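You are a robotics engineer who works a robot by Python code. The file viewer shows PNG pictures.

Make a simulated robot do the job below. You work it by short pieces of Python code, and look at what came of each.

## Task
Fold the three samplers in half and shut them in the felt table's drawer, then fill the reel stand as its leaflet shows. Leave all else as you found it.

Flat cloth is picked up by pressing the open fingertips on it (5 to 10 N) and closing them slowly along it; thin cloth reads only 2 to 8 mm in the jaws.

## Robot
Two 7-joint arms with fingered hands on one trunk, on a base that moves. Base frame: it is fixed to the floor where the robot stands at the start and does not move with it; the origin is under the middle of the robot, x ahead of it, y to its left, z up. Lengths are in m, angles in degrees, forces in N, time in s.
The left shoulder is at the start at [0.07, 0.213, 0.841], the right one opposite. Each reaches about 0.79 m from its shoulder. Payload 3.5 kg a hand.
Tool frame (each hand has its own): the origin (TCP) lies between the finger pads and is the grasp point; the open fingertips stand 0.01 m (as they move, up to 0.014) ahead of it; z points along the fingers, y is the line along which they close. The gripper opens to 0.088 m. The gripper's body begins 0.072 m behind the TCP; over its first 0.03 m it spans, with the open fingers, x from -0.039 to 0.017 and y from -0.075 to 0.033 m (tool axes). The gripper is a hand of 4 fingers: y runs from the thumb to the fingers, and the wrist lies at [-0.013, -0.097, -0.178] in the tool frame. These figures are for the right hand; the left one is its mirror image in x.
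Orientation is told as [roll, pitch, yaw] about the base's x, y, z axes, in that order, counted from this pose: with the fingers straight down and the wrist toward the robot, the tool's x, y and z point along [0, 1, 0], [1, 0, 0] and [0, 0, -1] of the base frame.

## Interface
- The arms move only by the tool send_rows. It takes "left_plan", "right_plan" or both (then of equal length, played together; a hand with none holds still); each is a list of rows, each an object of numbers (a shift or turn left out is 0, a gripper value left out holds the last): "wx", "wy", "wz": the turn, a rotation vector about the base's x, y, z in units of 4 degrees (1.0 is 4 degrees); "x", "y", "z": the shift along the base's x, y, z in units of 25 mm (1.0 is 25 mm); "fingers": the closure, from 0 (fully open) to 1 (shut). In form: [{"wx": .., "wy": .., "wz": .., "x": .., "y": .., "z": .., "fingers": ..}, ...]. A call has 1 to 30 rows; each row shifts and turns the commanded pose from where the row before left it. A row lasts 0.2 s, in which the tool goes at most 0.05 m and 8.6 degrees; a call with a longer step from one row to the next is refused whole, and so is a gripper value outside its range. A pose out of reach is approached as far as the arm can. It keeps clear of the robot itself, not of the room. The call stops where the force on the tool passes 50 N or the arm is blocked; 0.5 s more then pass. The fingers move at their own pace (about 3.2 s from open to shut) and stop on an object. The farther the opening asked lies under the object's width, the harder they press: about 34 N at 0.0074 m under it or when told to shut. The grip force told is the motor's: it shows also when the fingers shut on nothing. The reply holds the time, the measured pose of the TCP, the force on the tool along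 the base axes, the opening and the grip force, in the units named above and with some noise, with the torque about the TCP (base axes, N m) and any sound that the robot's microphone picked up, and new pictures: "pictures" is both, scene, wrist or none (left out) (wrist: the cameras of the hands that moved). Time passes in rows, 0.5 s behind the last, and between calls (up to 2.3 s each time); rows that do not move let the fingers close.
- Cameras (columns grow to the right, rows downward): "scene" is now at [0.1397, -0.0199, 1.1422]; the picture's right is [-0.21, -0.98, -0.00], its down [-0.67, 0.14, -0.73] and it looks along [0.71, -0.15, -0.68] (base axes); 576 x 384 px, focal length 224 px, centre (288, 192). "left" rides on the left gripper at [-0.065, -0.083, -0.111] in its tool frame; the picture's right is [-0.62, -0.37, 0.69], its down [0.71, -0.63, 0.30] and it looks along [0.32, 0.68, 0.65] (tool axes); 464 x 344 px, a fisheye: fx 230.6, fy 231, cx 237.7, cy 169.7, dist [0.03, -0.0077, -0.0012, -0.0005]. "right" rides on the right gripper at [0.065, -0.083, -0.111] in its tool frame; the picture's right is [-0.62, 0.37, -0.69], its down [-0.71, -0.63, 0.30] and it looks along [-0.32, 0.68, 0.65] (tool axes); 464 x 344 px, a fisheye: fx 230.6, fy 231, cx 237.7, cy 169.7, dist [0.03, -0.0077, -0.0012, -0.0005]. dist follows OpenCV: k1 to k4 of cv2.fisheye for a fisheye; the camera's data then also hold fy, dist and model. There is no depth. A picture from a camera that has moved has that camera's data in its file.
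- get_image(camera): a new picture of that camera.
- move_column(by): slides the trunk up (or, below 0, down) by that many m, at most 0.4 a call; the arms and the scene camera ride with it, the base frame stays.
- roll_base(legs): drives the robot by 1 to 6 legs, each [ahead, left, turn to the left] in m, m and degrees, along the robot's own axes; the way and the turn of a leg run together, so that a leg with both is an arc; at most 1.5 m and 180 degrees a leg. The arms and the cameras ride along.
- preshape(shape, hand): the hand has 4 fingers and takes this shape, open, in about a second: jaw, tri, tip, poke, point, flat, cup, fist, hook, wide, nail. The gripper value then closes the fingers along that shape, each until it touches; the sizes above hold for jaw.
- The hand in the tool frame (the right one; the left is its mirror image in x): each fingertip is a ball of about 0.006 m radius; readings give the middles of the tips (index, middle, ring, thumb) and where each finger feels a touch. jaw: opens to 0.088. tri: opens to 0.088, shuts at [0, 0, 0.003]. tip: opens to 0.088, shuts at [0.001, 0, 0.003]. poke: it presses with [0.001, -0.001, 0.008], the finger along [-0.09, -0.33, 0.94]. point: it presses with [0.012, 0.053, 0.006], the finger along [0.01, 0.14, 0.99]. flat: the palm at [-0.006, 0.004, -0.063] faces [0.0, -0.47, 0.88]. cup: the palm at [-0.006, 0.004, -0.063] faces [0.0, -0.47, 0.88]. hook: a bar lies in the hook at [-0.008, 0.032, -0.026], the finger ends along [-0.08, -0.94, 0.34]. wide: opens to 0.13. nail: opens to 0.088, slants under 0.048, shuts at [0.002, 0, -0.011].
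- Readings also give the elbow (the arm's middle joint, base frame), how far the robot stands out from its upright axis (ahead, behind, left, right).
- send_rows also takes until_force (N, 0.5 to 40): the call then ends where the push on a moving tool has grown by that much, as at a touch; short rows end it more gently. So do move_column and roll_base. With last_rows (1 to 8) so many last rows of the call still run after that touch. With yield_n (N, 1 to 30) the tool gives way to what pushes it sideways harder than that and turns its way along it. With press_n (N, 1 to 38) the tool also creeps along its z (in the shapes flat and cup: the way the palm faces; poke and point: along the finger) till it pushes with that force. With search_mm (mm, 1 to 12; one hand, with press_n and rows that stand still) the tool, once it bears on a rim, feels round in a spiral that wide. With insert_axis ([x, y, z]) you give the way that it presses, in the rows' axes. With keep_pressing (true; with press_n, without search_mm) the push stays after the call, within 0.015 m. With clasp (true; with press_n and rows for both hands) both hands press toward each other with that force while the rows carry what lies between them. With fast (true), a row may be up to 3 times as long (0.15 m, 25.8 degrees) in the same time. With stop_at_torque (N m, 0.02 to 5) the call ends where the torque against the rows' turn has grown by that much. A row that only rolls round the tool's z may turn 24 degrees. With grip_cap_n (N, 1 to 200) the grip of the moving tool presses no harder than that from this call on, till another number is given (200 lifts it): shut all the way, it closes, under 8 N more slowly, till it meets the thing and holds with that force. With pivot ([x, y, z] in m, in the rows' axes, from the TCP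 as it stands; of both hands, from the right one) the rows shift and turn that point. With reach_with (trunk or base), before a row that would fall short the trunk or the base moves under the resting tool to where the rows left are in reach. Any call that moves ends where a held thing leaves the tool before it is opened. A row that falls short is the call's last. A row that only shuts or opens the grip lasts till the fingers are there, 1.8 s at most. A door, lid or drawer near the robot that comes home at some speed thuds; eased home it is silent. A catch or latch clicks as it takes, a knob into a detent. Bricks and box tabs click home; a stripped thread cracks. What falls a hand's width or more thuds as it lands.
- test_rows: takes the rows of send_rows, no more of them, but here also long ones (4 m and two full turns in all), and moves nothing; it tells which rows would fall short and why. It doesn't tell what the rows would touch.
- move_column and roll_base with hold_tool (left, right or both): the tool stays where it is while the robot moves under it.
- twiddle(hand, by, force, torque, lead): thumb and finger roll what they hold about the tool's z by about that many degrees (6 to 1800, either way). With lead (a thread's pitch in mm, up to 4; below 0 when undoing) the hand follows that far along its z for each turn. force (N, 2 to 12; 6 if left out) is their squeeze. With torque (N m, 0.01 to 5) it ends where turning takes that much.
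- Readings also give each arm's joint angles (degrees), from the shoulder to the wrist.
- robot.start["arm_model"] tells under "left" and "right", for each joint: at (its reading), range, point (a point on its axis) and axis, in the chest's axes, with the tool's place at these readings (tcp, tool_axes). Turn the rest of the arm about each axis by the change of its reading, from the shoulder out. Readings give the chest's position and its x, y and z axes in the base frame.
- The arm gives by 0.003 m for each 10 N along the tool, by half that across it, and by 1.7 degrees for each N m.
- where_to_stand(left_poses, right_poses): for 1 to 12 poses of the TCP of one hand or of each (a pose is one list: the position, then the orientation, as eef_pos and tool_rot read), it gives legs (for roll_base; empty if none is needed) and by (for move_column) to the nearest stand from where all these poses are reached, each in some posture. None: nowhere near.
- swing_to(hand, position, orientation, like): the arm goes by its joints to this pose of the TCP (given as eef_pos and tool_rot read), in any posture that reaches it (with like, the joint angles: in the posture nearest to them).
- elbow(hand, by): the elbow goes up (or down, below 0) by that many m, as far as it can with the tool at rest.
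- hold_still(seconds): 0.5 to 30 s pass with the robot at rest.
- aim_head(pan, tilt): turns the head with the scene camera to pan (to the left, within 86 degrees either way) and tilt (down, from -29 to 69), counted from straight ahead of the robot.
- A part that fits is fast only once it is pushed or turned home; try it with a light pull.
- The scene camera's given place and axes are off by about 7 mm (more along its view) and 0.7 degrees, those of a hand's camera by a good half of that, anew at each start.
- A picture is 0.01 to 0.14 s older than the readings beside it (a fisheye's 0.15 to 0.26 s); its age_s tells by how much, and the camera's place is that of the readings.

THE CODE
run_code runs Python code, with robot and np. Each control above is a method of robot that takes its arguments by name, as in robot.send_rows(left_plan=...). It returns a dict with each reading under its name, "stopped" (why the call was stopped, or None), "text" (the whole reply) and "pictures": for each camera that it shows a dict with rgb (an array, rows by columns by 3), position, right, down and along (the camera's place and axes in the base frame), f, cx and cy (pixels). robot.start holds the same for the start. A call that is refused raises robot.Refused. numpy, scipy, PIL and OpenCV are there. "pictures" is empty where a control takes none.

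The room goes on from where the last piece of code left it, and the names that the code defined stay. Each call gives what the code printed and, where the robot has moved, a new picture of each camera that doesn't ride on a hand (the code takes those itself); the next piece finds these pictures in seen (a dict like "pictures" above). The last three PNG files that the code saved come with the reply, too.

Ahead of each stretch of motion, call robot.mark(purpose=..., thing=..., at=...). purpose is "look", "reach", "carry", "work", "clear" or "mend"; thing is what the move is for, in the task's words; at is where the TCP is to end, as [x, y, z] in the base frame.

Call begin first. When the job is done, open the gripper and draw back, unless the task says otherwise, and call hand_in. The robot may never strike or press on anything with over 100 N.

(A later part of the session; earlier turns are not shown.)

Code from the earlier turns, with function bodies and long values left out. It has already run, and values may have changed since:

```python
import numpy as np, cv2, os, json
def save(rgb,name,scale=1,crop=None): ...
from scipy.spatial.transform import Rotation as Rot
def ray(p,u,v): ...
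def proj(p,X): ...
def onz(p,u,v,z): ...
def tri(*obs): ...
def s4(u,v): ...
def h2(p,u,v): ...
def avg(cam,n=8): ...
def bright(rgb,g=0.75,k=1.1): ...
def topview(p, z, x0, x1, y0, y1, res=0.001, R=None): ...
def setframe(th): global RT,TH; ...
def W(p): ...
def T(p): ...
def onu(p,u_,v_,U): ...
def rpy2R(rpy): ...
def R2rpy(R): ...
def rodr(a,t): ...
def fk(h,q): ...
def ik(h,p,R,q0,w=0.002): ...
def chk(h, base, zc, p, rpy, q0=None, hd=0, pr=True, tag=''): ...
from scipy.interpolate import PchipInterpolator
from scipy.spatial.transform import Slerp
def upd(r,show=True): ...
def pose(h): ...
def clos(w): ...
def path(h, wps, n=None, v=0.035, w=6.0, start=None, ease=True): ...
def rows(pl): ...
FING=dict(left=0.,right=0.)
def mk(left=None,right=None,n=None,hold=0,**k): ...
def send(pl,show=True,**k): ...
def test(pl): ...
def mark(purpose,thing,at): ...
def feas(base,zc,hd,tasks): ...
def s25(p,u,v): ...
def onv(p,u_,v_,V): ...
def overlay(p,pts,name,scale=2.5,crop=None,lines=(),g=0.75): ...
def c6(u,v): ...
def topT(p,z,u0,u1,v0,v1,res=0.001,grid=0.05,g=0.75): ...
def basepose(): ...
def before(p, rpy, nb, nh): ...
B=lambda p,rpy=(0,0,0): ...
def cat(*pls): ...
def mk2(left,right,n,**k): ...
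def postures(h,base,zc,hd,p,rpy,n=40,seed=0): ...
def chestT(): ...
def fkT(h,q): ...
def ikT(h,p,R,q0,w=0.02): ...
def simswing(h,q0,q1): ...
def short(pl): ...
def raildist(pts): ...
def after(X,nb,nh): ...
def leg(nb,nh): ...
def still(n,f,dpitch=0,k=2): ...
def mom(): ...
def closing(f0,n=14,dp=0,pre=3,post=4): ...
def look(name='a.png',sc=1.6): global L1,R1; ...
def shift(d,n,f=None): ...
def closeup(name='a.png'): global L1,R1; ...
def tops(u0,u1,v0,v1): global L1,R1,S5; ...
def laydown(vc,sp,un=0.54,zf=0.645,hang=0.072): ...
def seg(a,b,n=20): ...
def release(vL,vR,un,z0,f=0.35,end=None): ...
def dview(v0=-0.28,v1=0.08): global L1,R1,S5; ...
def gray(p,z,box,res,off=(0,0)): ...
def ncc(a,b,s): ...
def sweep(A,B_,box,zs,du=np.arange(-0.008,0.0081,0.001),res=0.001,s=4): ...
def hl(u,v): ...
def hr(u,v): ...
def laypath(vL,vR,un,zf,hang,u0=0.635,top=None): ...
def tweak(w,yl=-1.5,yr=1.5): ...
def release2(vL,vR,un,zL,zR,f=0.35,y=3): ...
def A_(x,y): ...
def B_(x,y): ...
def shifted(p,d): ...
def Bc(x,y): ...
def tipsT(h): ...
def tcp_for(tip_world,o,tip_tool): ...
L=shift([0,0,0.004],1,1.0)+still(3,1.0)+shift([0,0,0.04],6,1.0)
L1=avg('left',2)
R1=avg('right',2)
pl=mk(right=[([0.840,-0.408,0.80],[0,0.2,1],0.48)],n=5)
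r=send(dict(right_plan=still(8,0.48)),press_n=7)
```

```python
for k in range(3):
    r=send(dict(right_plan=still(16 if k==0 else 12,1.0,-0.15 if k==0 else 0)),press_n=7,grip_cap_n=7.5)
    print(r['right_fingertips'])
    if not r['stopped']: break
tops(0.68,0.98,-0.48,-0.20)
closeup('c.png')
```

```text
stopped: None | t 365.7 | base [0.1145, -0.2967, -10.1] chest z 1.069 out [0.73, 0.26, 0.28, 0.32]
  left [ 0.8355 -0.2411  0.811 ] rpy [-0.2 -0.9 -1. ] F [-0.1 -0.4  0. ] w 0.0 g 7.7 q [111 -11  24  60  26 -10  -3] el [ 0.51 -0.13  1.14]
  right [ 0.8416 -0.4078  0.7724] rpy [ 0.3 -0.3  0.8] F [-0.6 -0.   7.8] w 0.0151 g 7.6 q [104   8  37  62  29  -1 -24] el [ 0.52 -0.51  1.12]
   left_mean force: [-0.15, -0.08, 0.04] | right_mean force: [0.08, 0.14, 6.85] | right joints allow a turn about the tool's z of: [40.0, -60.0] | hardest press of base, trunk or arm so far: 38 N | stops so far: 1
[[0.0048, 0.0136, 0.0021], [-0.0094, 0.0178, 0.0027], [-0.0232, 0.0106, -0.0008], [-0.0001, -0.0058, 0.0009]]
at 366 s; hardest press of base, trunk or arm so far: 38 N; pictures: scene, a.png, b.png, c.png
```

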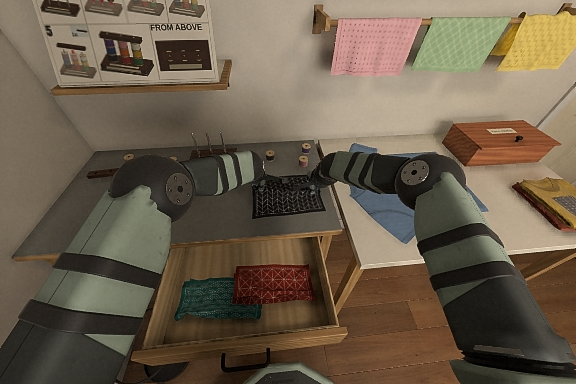

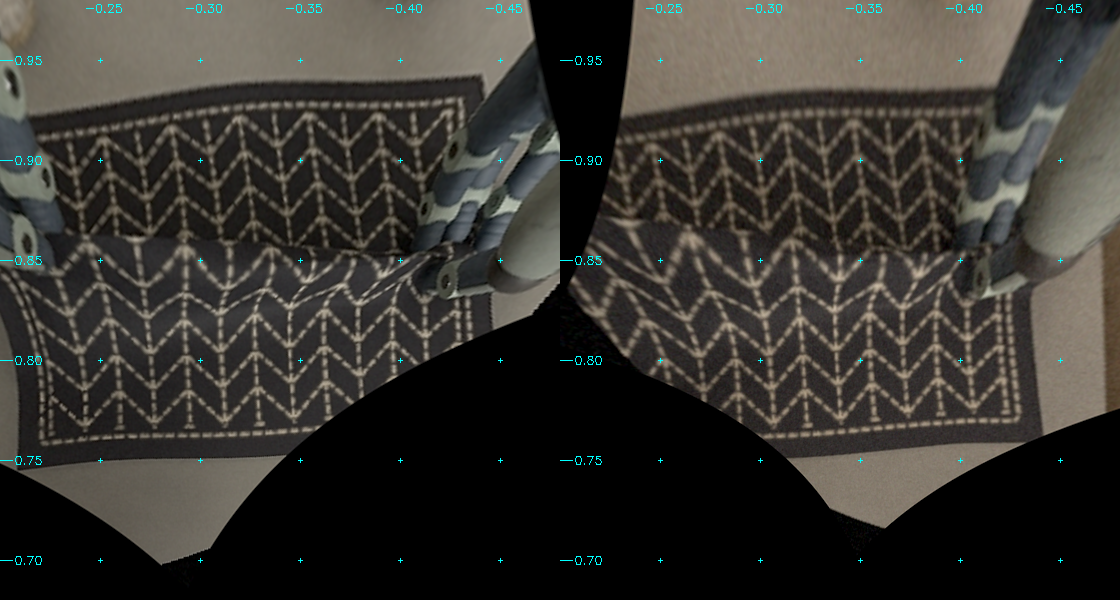

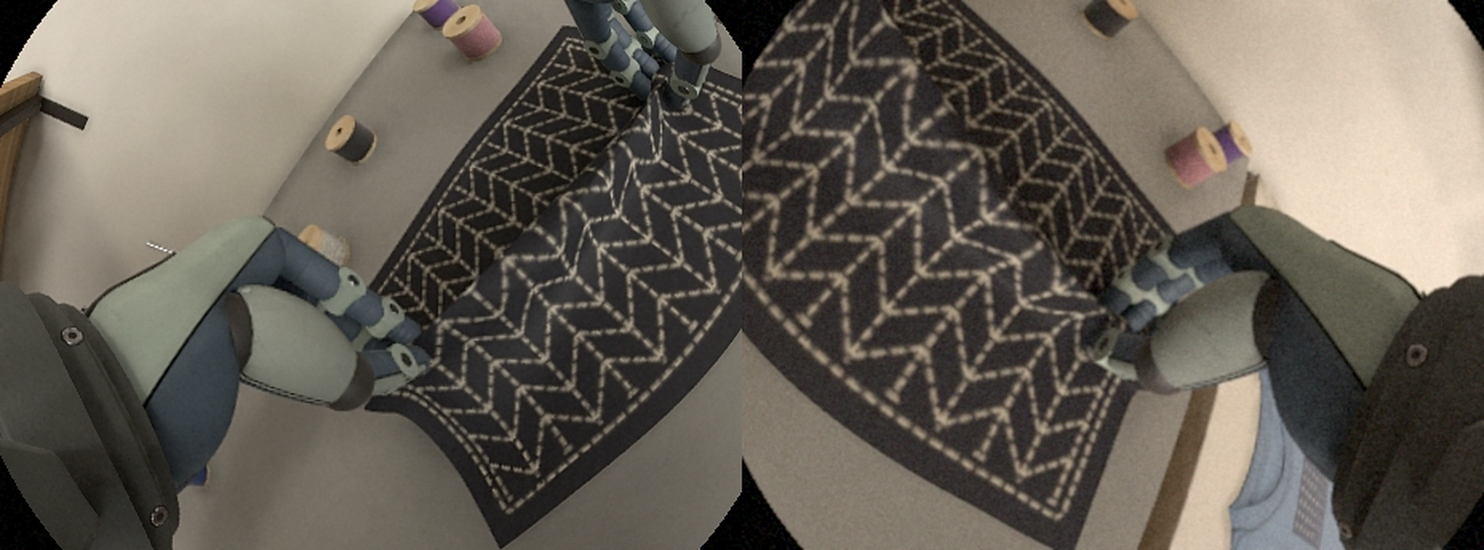

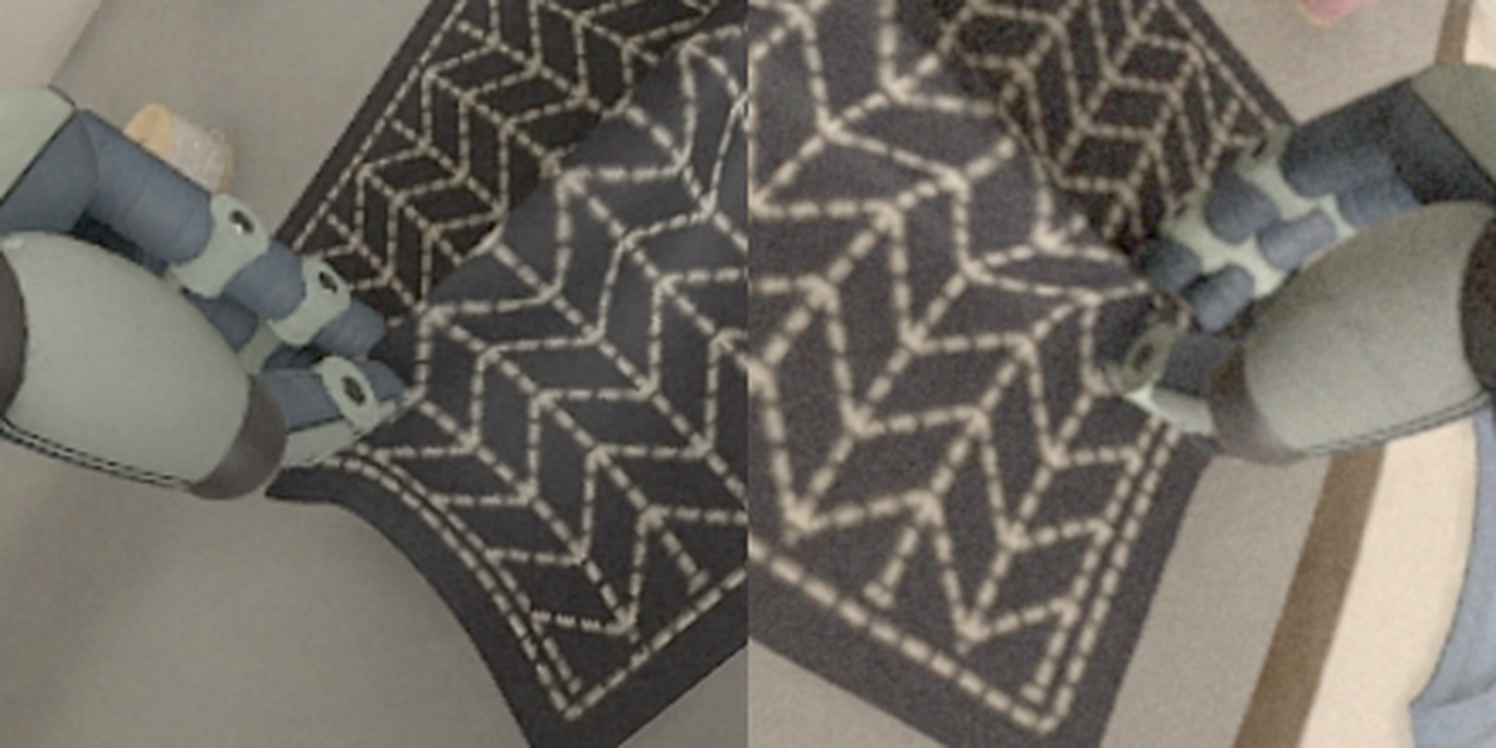

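```python
mark('work','black sampler',[0.838,-0.409,0.815])
L=shift([0,0,0.0035],1,1.0)+still(5,1.0)+shift([-0.002,-0.001,0.041],6,1.0)
r=send(dict(right_plan=L))
print(r['left_fingertips'],r['right_fingertips'])
L1=avg('left',2); R1=avg('right',2)
save(np.hstack([bright(L1['rgb']),bright(R1['rgb'])]),'b.png',1.8)
closeup('a.png')
```

```text
stopped: None | t 368.5 | base [0.1145, -0.2967, -10.1] chest z 1.0692 out [0.73, 0.26, 0.28, 0.32]
  left [ 0.836  -0.2415  0.8103] rpy [-0.2 -0.8 -1. ] F [-0.3 -0.1  0.1] w 0.0 g 7.5 q [111 -11  25  60  26 -10  -3] el [ 0.51 -0.13  1.15]
  right [ 0.8382 -0.4085  0.8129] rpy [0.3 0.1 0.9] F [-0.1  0.3 -0.8] w 0.0146 g 7.7 q [110  10  37  67  32  -3 -24] el [ 0.52 -0.52  1.15]
   right joints allow a turn about the tool's z of: [40.0, -60.0] | hardest press of base, trunk or arm so far: 38 N | stops so far: 1
[[-0.005, 0.0007, 0.003], [0.01, -0.0014, 0.0042], [0.0226, -0.0009, 0.0005], [-0.0005, -0.0107, 0.0022]] [[0.0048, 0.0127, 0.0026], [-0.0099, 0.0169, 0.0026], [-0.0238, 0.0109, 0.0005], [0.0015, -0.0017, 0.0]]
at 369 s; hardest press of base, trunk or arm so far: 38 N; pictures: scene, b.png, a.png
```

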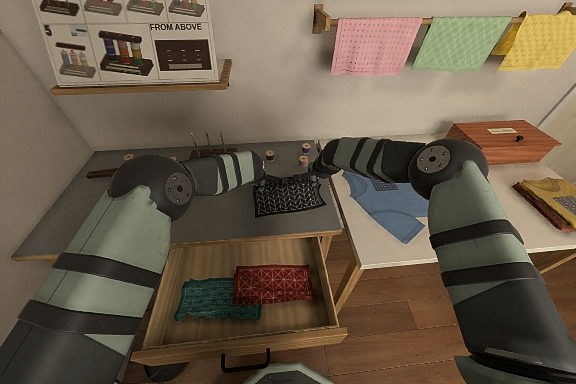

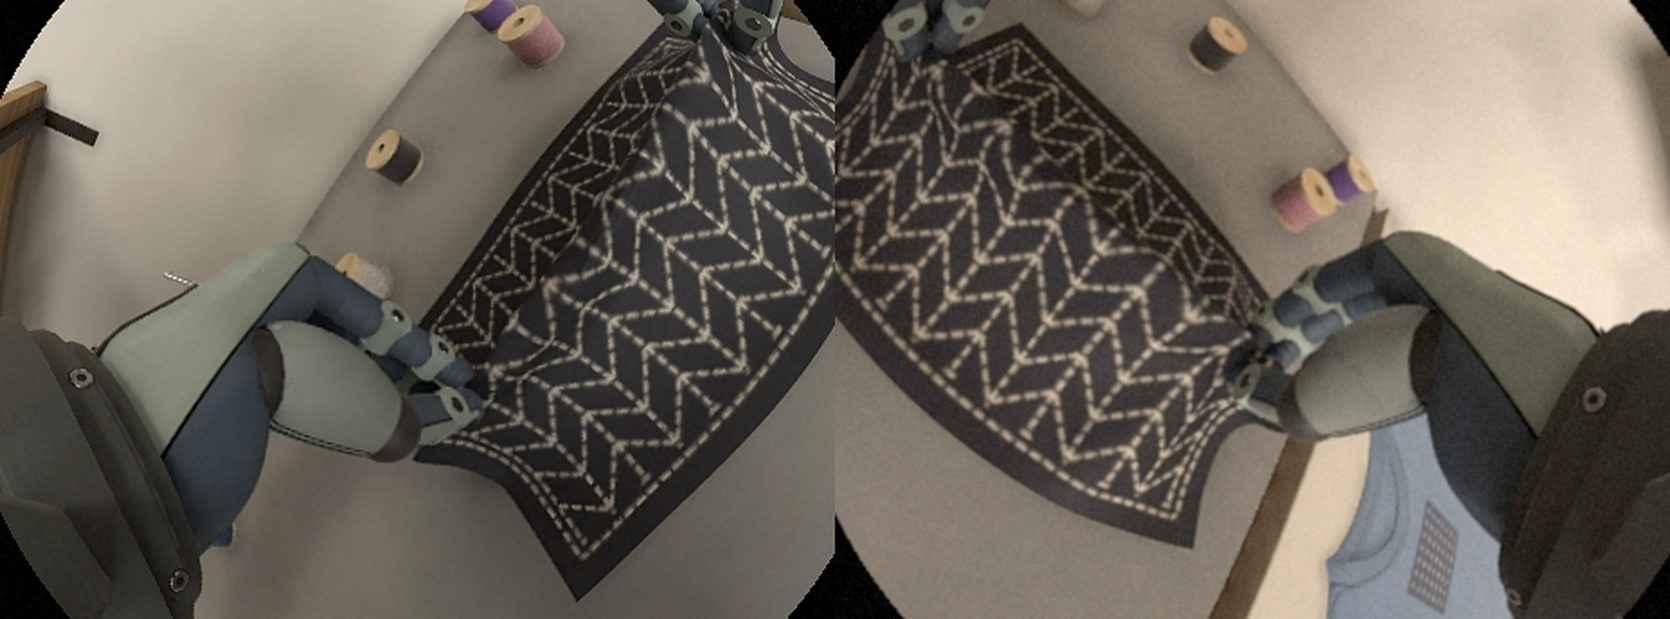

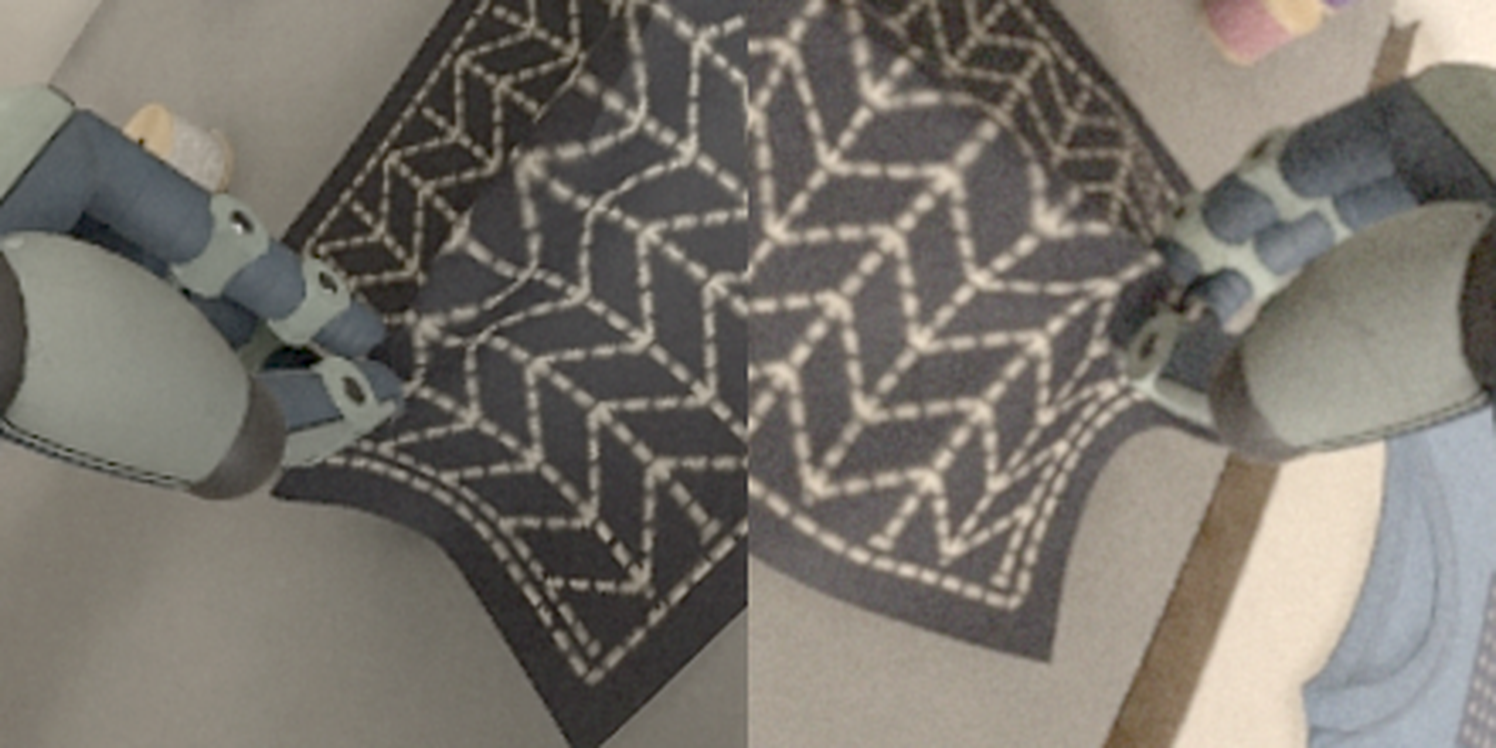

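```python
mark('carry','black sampler',[0.79,-0.31,0.895])
pl=mk(left=[([0.828,-0.239,0.865],[0,-3,-1.5],1.0),([0.795,-0.228,0.892],[0,-8,-2],1.0)],right=[([0.830,-0.407,0.868],[0,-3,1.5],1.0),([0.795,-0.397,0.896],[0,-8,2],1.0)],v=0.012)
print(short(pl),len(pl['left_plan']))
if short(pl)[0]==0:
    r=send(pl); print(r['left_fingertips'],r['right_fingertips'])
    L1=avg('left',2); R1=avg('right',2); S=avg('scene',3)
    save(np.hstack([bright(L1['rgb']),bright(R1['rgb'])]),'b.png',1.8)
    save(bright(S['rgb']),'a.png',9,(225,150,350,235))
```

```text
(0, 'every row is in reach\nleft fingertips at the last pose, as now bent (base frame): [[0.745, -0.366, 0.889], [0.746, -0.35, 0.888], [0.748, -0.338, 0.892], [0.734, -0.358, 0.888]]\nright fingertips at the last pose, as now bent (base frame): [[0.728, -0.524, 0.895], [0.731, -0.539, 0.895], [0.723, -0.552, 0.897], [0.713, -0.526, 0.895]]') 12
stopped: None | t 371.3 | base [0.1145, -0.2967, -10.1] chest z 1.0689 out [0.68, 0.26, 0.27, 0.35]
  left [ 0.7943 -0.2278  0.892 ] rpy [-0.  -7.9 -2. ] F [-0.4 -0.3  0.1] w 0.0 g 7.5 q [130  -5  29  86  28   2   2] el [ 0.47 -0.1   1.24]
  right [ 0.7951 -0.3974  0.8959] rpy [ 0.  -7.9  1.8] F [-0.1  0.2 -0.7] w 0.0146 g 6.9 q [126  16  40  91  36   9 -17] el [ 0.48 -0.55  1.22]
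   left joints allow a turn about the tool's z of: [110.0, -40.0] | right joints allow a turn about the tool's z of: [60.0, -110.0] | hardest press of base, trunk or arm so far: 38 N | stops so far: 1
[[-0.005, 0.0007, 0.003], [0.0105, -0.0013, 0.0033], [0.0226, -0.0009, 0.0005], [-0.0005, -0.0107, 0.0022]] [[0.0048, 0.0127, 0.0026], [-0.0099, 0.0169, 0.0026], [-0.0238, 0.0109, 0.0005], [0.0015, -0.0017, 0.0]]
at 373 s; hardest press of base, trunk or arm so far: 38 N; pictures: scene, b.png, a.png
```

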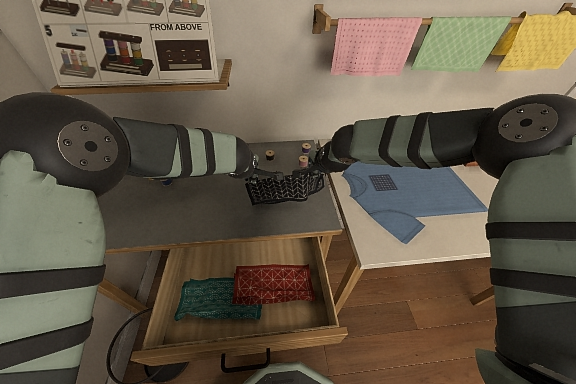

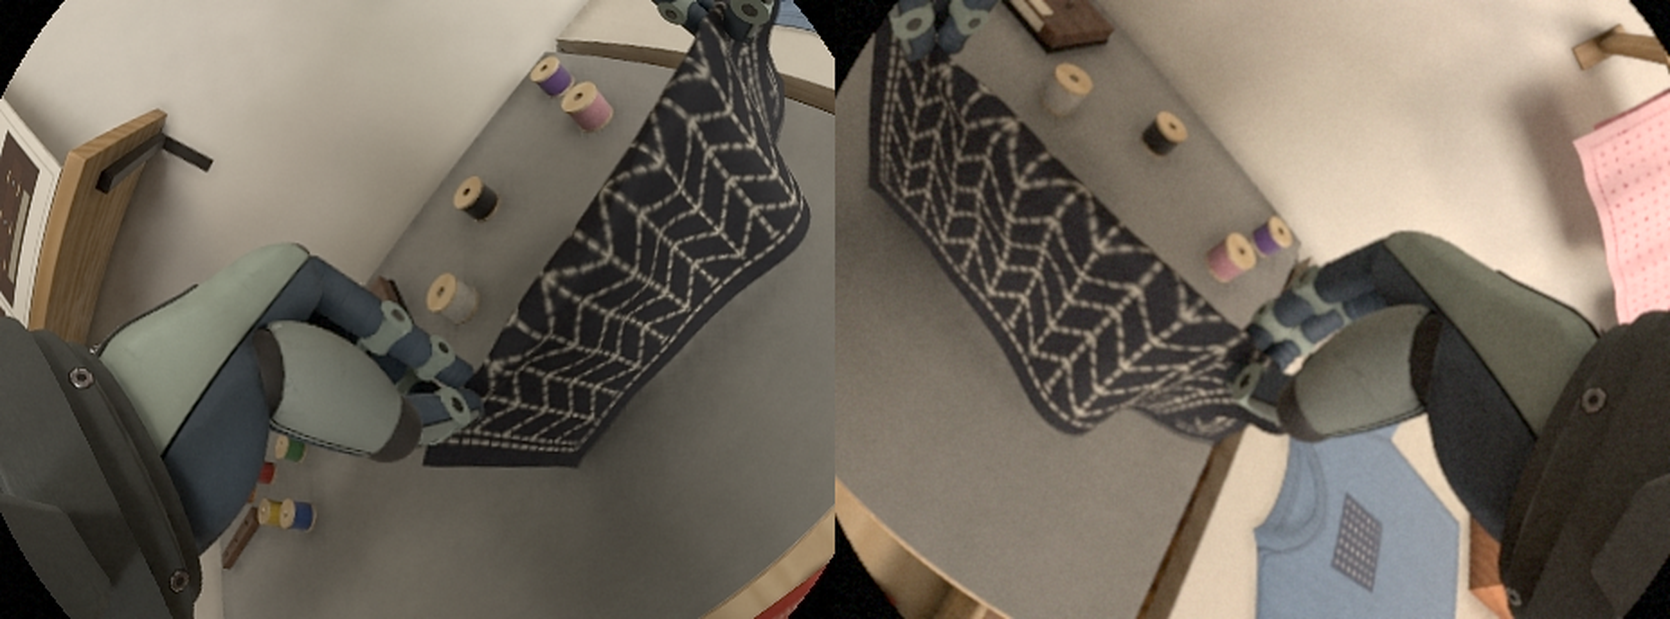

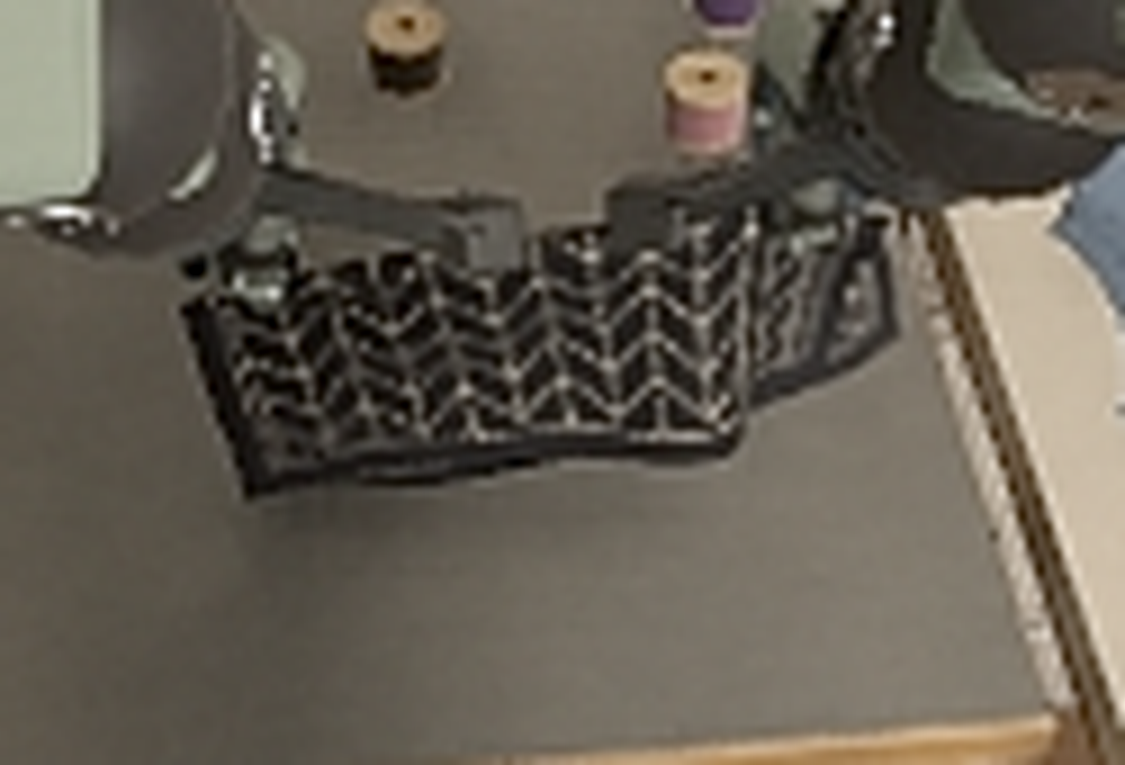

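```python
vL,vR=-0.172,-0.343
mark('carry','black sampler',[0.638,-0.257,0.785])
w={h:[([0.675,v-0.012,0.897+dz],[0,-18,0],1.0),([0.642,v,0.86+dz],[0,-22,0],1.0),([0.638,v,0.79+dz],[0,-24,0],1.0)] for h,v,dz in (('left',vL,0),('right',vR,0))}
for y in (2,3,4.5):
    pl=mk(**tweak(w,-y,y),v=0.015)
    s=short(pl); print(y,s[0],s[1][:200],len(pl['left_plan']))
    if s[0]==0: break
if s[0]==0:
    r=send(pl); print(r['left_fingertips'],r['right_fingertips'])
    dview(-0.43,-0.09)
```

```text
2 0 every row is in reach
left fingertips at the last pose, as now bent (base frame): [[0.601, -0.284, 0.787], [0.602, -0.269, 0.786], [0.604, -0.256, 0.789], [0.591, -0.277, 0.783]]
right fingertips at t 21
stopped: None | t 377.5 | base [0.1144, -0.2967, -10.1] chest z 1.0689 out [0.51, 0.26, 0.28, 0.28]
  left [ 0.6387 -0.1713  0.7901] rpy [ -0.1 -24.   -2.1] F [-0.4 -0.1  0.6] w 0.0 g 7.8 q [115 -11  30 127  70  60  55] el [ 0.5  -0.13  1.17]
  right [ 0.6373 -0.3434  0.7896] rpy [ -0.2 -24.2   2.1] F [-0.1  0.2 -1.2] w 0.0146 g 7.2 q [113 -13  35 124  75  56  57] el [ 0.5  -0.4   1.16]
   left joints allow a turn about the tool's z of: [0.0, 0.0] | right joints allow a turn about the tool's z of: [0.0, 0.0] | hardest press of base, trunk or arm so far: 38 N | stops so far: 1
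[[-0.005, 0.0009, 0.0017], [0.0105, -0.0013, 0.0033], [0.0226, -0.0009, 0.0005], [0.0002, -0.0111, 0.0028]] [[0.0048, 0.0127, 0.0026], [-0.0099, 0.0169, 0.0026], [-0.0238, 0.0109, 0.0005], [0.0015, -0.0017, 0.0]]
at 378 s; hardest press of base, trunk or arm so far: 38 N; pictures: scene, a.png, b.png, c.png
```

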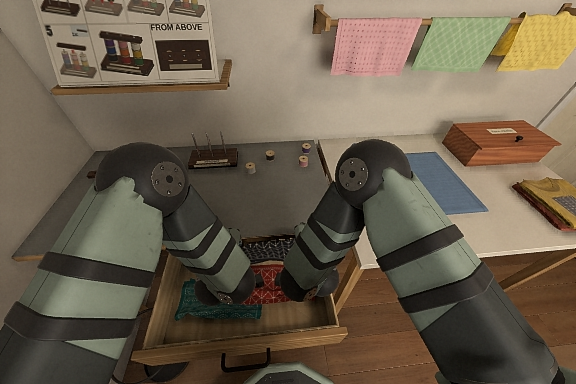

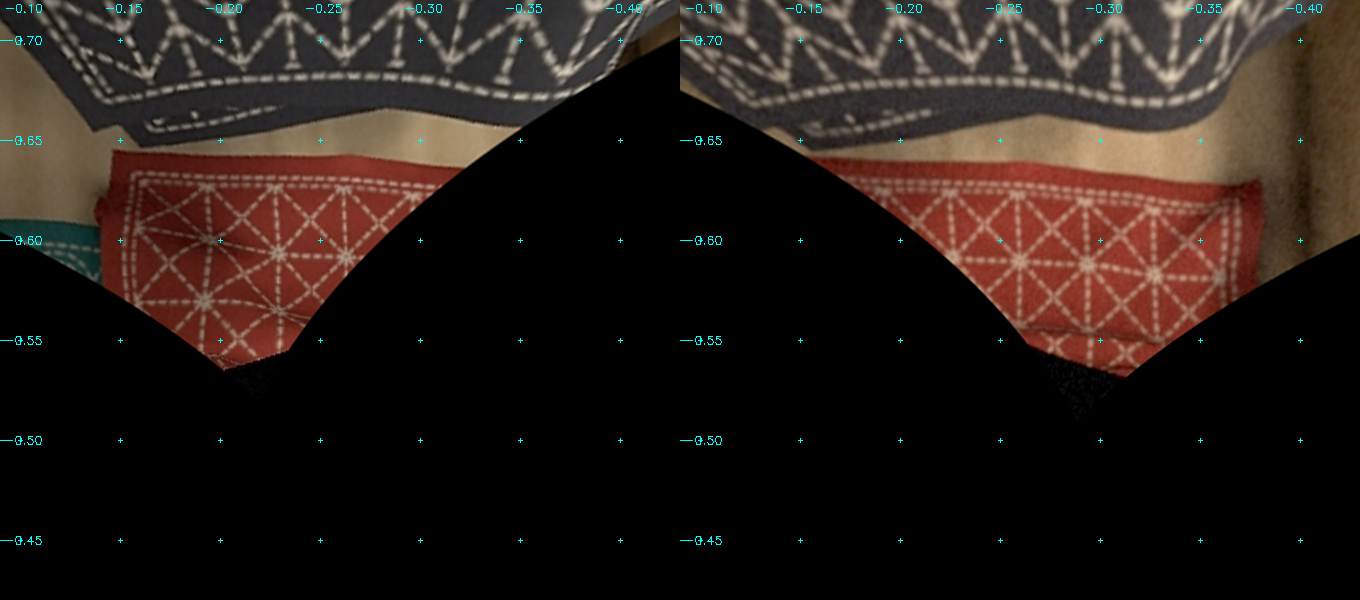

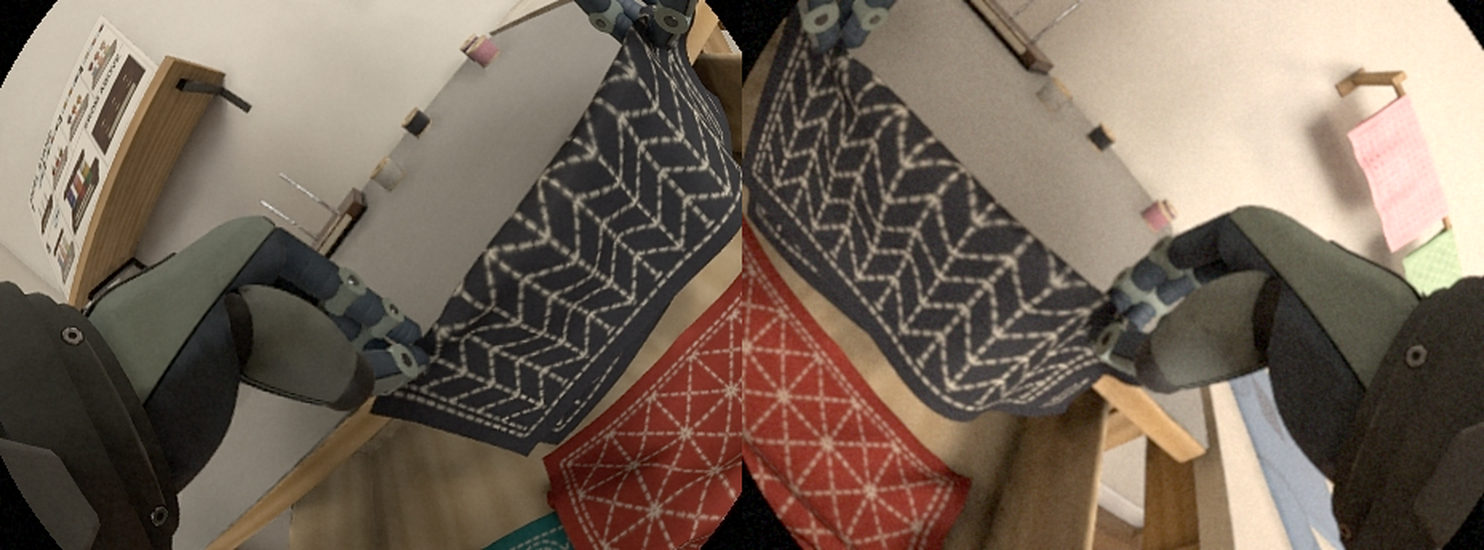

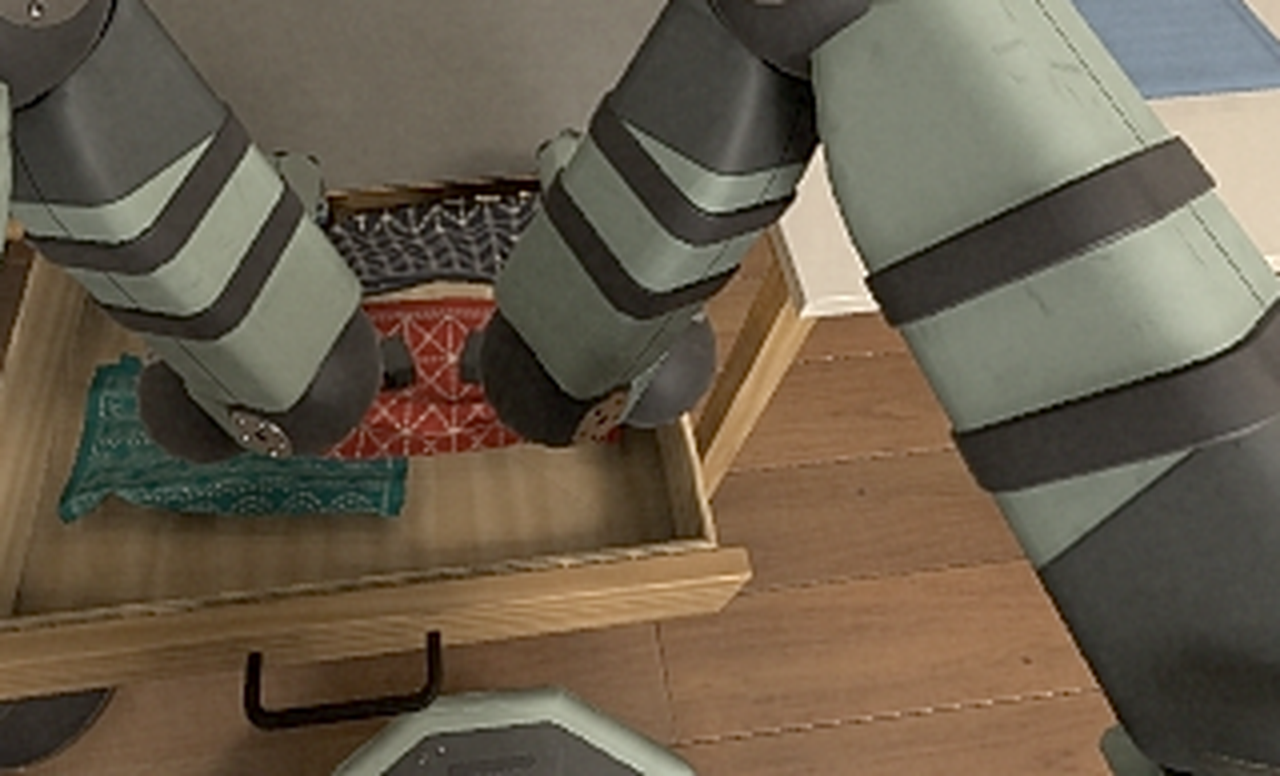

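```python
L1=avg('left',4); R1=avg('right',4)
save(bright(L1['rgb'],0.6),'a.png',4,(220,0,464,300))
save(bright(R1['rgb'],0.6),'b.png',4,(0,0,270,290))
```

```text
at 378 s; hardest press of base, trunk or arm so far: 38 N; pictures: a.png, b.png
```

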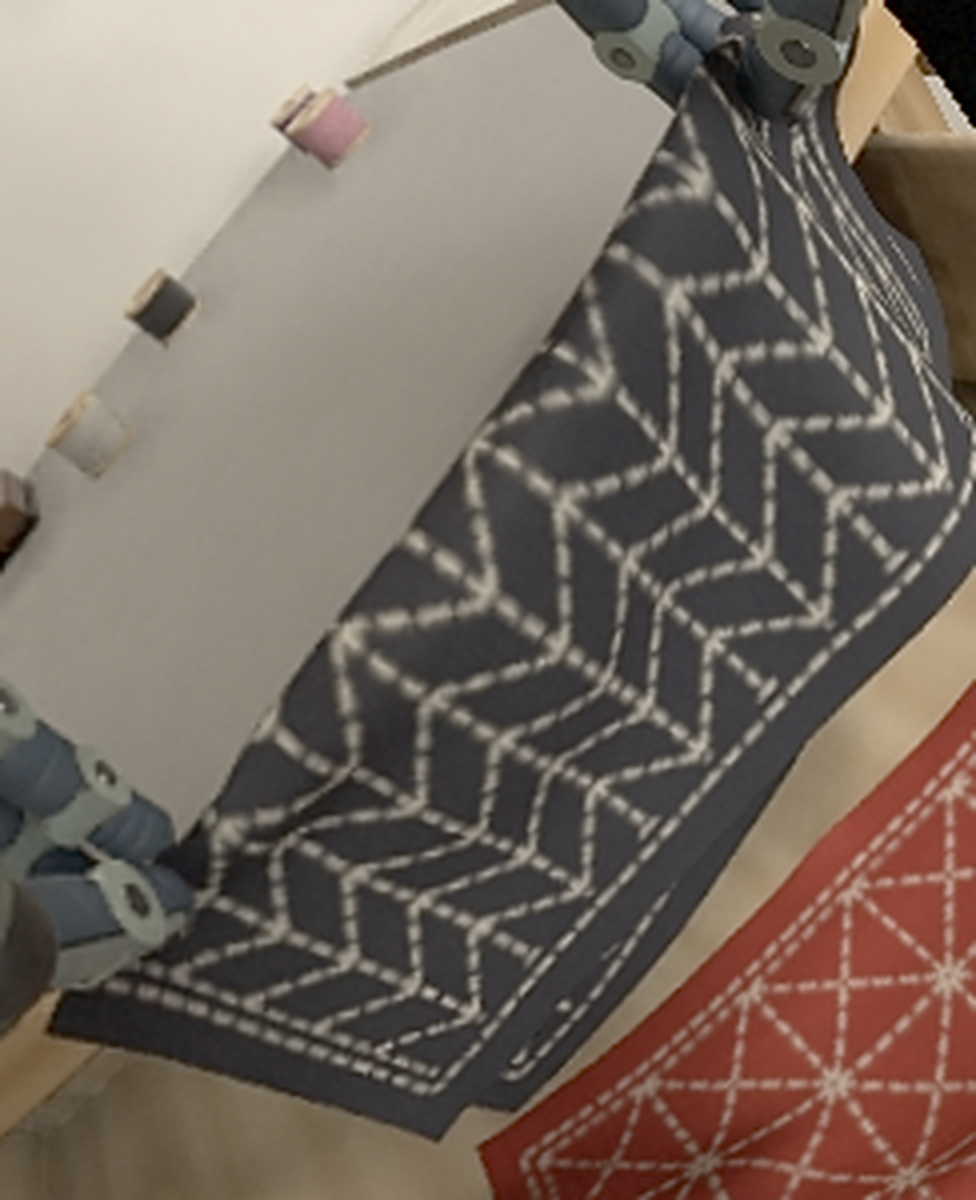

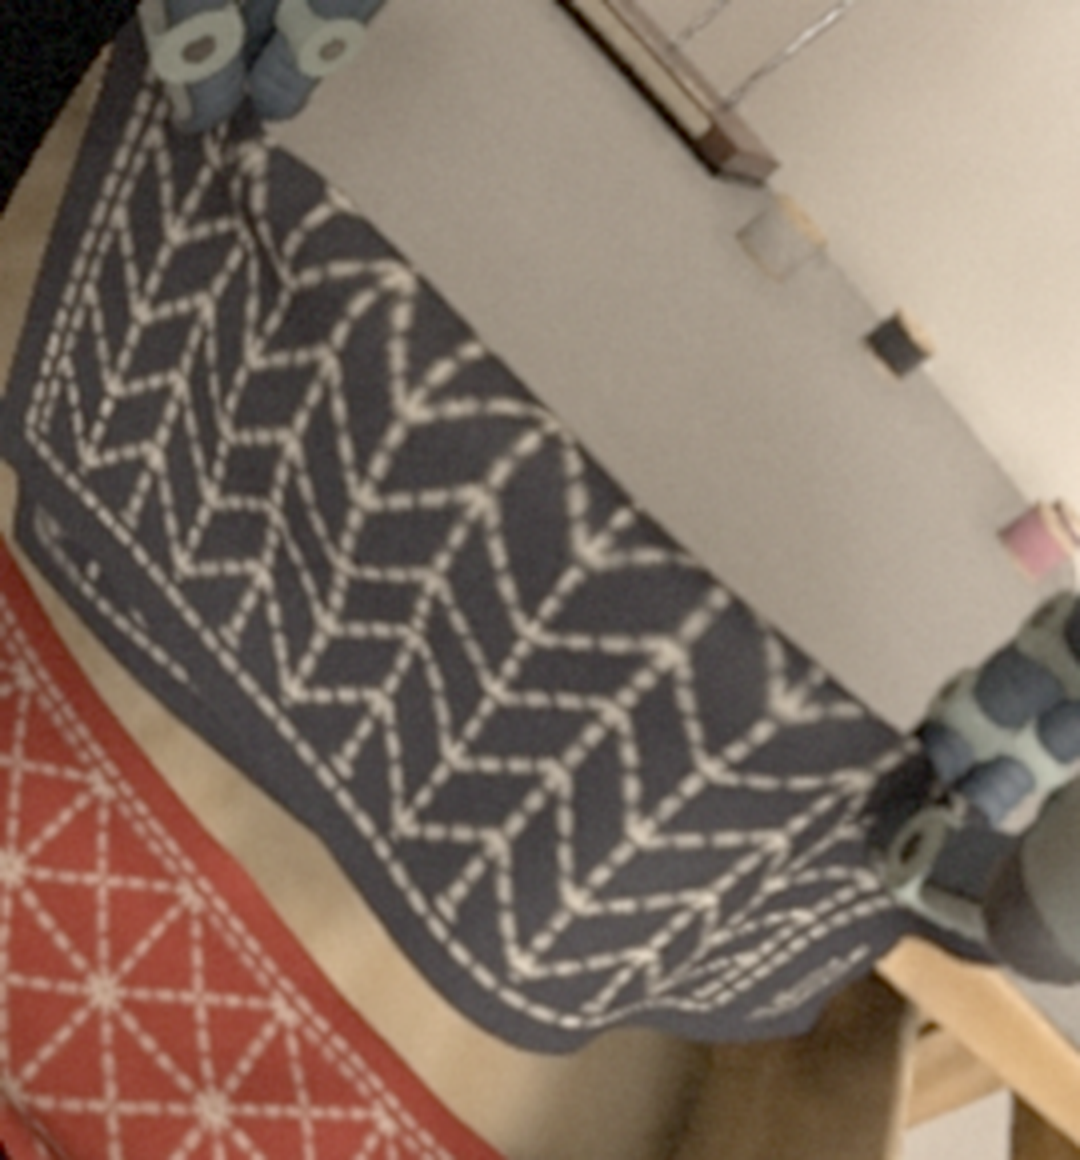

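```python
R1c=shifted(R1,[0,-0.002,-0.0045])
def A_(x,y): return (L1,220+(x+.5)/4-.5,(y+.5)/4-.5)
def Bc(x,y): return (R1c,(x+.5)/4-.5,(y+.5)/4-.5)
for n,a,b in [('near stitch corner L',(432,1090),(28,435)),('far stitch corner L',(512,1078),(38,520)),('far corner L',(515,1112),(14,535)),('V1',(475,1015),(88,463)),('V2',(585,890),(187,568)),('V3',(702,752),(293,697)),('V4',(825,618),(403,832)),('V5',(943,482),(522,972)),('red corner stitch',(528,1165),None),('red star',(648,1085),(20,680)),('red star2',(753,993),(102,783)),('fold mid',(345,635),(400,275)),('fold mid2',(480,448),(550,425))]:
    if b is None: continue
    X,e=tri(A_(*a),Bc(*b)); print(n,np.round(T(X),3),e)
```

```text
near stitch corner L [ 0.637 -0.16   0.685] [0.0014, 0.0014]
far stitch corner L [ 0.635 -0.174  0.67 ] [0.0006, 0.0006]
far corner L [ 0.637 -0.165  0.654] [0.0004, 0.0004]
V1 [ 0.636 -0.182  0.697] [0.0008, 0.0008]
V2 [ 0.637 -0.217  0.703] [0.0005, 0.0005]
V3 [ 0.635 -0.253  0.707] [0.0014, 0.0014]
V4 [ 0.627 -0.287  0.714] [0.0015, 0.0015]
V5 [ 0.617 -0.318  0.723] [0.0016, 0.0016]
red star [ 0.623 -0.195  0.643] [0.0015, 0.0015]
red star2 [ 0.623 -0.228  0.645] [0.0006, 0.0006]
fold mid [ 0.635 -0.223  0.786] [0.0016, 0.0016]
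fold mid2 [ 0.636 -0.257  0.789] [0.0016, 0.0016]
at 378 s; hardest press of base, trunk or arm so far: 38 N; pictures: none, as the robot has not moved
```

```python
vL,vR=-0.172,-0.341
pit=[-24,-24,-18,-9,-4]
WL=[([u,vL,z],[0,p,0],1.0) for (u,z),p in zip([(0.632,0.772),(0.617,0.753),(0.577,0.722),(0.542,0.696),(0.524,0.683)],pit)]
WR=[([u,vR,z],[0,p,0],1.0) for (u,z),p in zip([(0.638,0.752),(0.626,0.729),(0.592,0.704),(0.560,0.688),(0.543,0.682)],pit)]
mark('carry','black sampler',[0.533,-0.257,0.682])
def sync(w,ns,y):
    # same number of rows for each stretch in both hands, smooth through the points
    out={}
    for h,wp in tweak(w,-y,y).items():
        p0,R0=pose(h); P_=np.array([p0]+[x[0] for x in wp]); Rs=Rot.from_matrix(np.array([R0]+[rpy2R(x[1]) for x in wp])); s=np.r_[0,np.cumsum(ns)]
        t=np.arange(1,s[-1]+1); out[h+'_plan']=rows(((p0,R0),list(zip(PchipInterpolator(s,P_)(t),Slerp(s,Rs)(t).as_matrix(),[wp[-1][2]]*len(t)))))
    return out
for y in (3,4,5,6):
    pl=sync(dict(left=WL,right=WR),[4,3,5,4,3],y)
    s=short(pl); print(y,s[0],s[1][:200],len(pl['left_plan']))
    if s[0]==0: break
YW=y
if s[0]==0:
    r=send(pl,until_force=5); print(r['left_fingertips'],r['right_fingertips'])
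    dview(-0.43,-0.09)
```

```text
3 1 left hand would fall short: row 12 (row 12: the arm would meet the robot's body; short by 0.005 m and 1.0 degrees; another posture of the arm reaches the last pose; with reach_with the robot looks for 19
4 0 every row is in reach
left fingertips at the last pose, as now bent (base frame): [[0.486, -0.265, 0.679], [0.489, -0.25, 0.679], [0.492, -0.237, 0.682], [0.477, -0.257, 0.679]]
right fingertips at th 19
stopped: None | t 385.4 | base [0.1145, -0.2967, -10.1] chest z 1.0687 out [0.44, 0.26, 0.27, 0.27]
  left [ 0.5244 -0.1713  0.6834] rpy [ 0.2 -4.2 -4.2] F [-0.1 -0.   0.1] w 0.0 g 7.5 q [ 99  -9  32 129  67  59  50] el [ 0.52 -0.12  1.09]
  right [ 0.5432 -0.3404  0.6825] rpy [ 0.1 -3.9  4.1] F [ 0.2  0.1 -1.1] w 0.0146 g 8.0 q [100  -8  36 124  62  54  39] el [ 0.52 -0.43  1.1 ]
   left joints allow a turn about the tool's z of: [0.0, -20.0] | right joints allow a turn about the tool's z of: [10.0, 0.0] | hardest press of base, trunk or arm so far: 38 N | stops so far: 1
[[-0.0054, 0.0014, 0.0026], [0.0101, -0.0011, 0.0043], [0.0226, -0.0009, 0.0005], [0.0002, -0.0111, 0.0028]] [[0.0048, 0.0127, 0.0026], [-0.0099, 0.0169, 0.0026], [-0.0238, 0.0109, 0.0005], [0.0015, -0.0017, 0.0]]
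at 386 s; hardest press of base, trunk or arm so far: 38 N; pictures: scene, a.png, b.png, c.png
```

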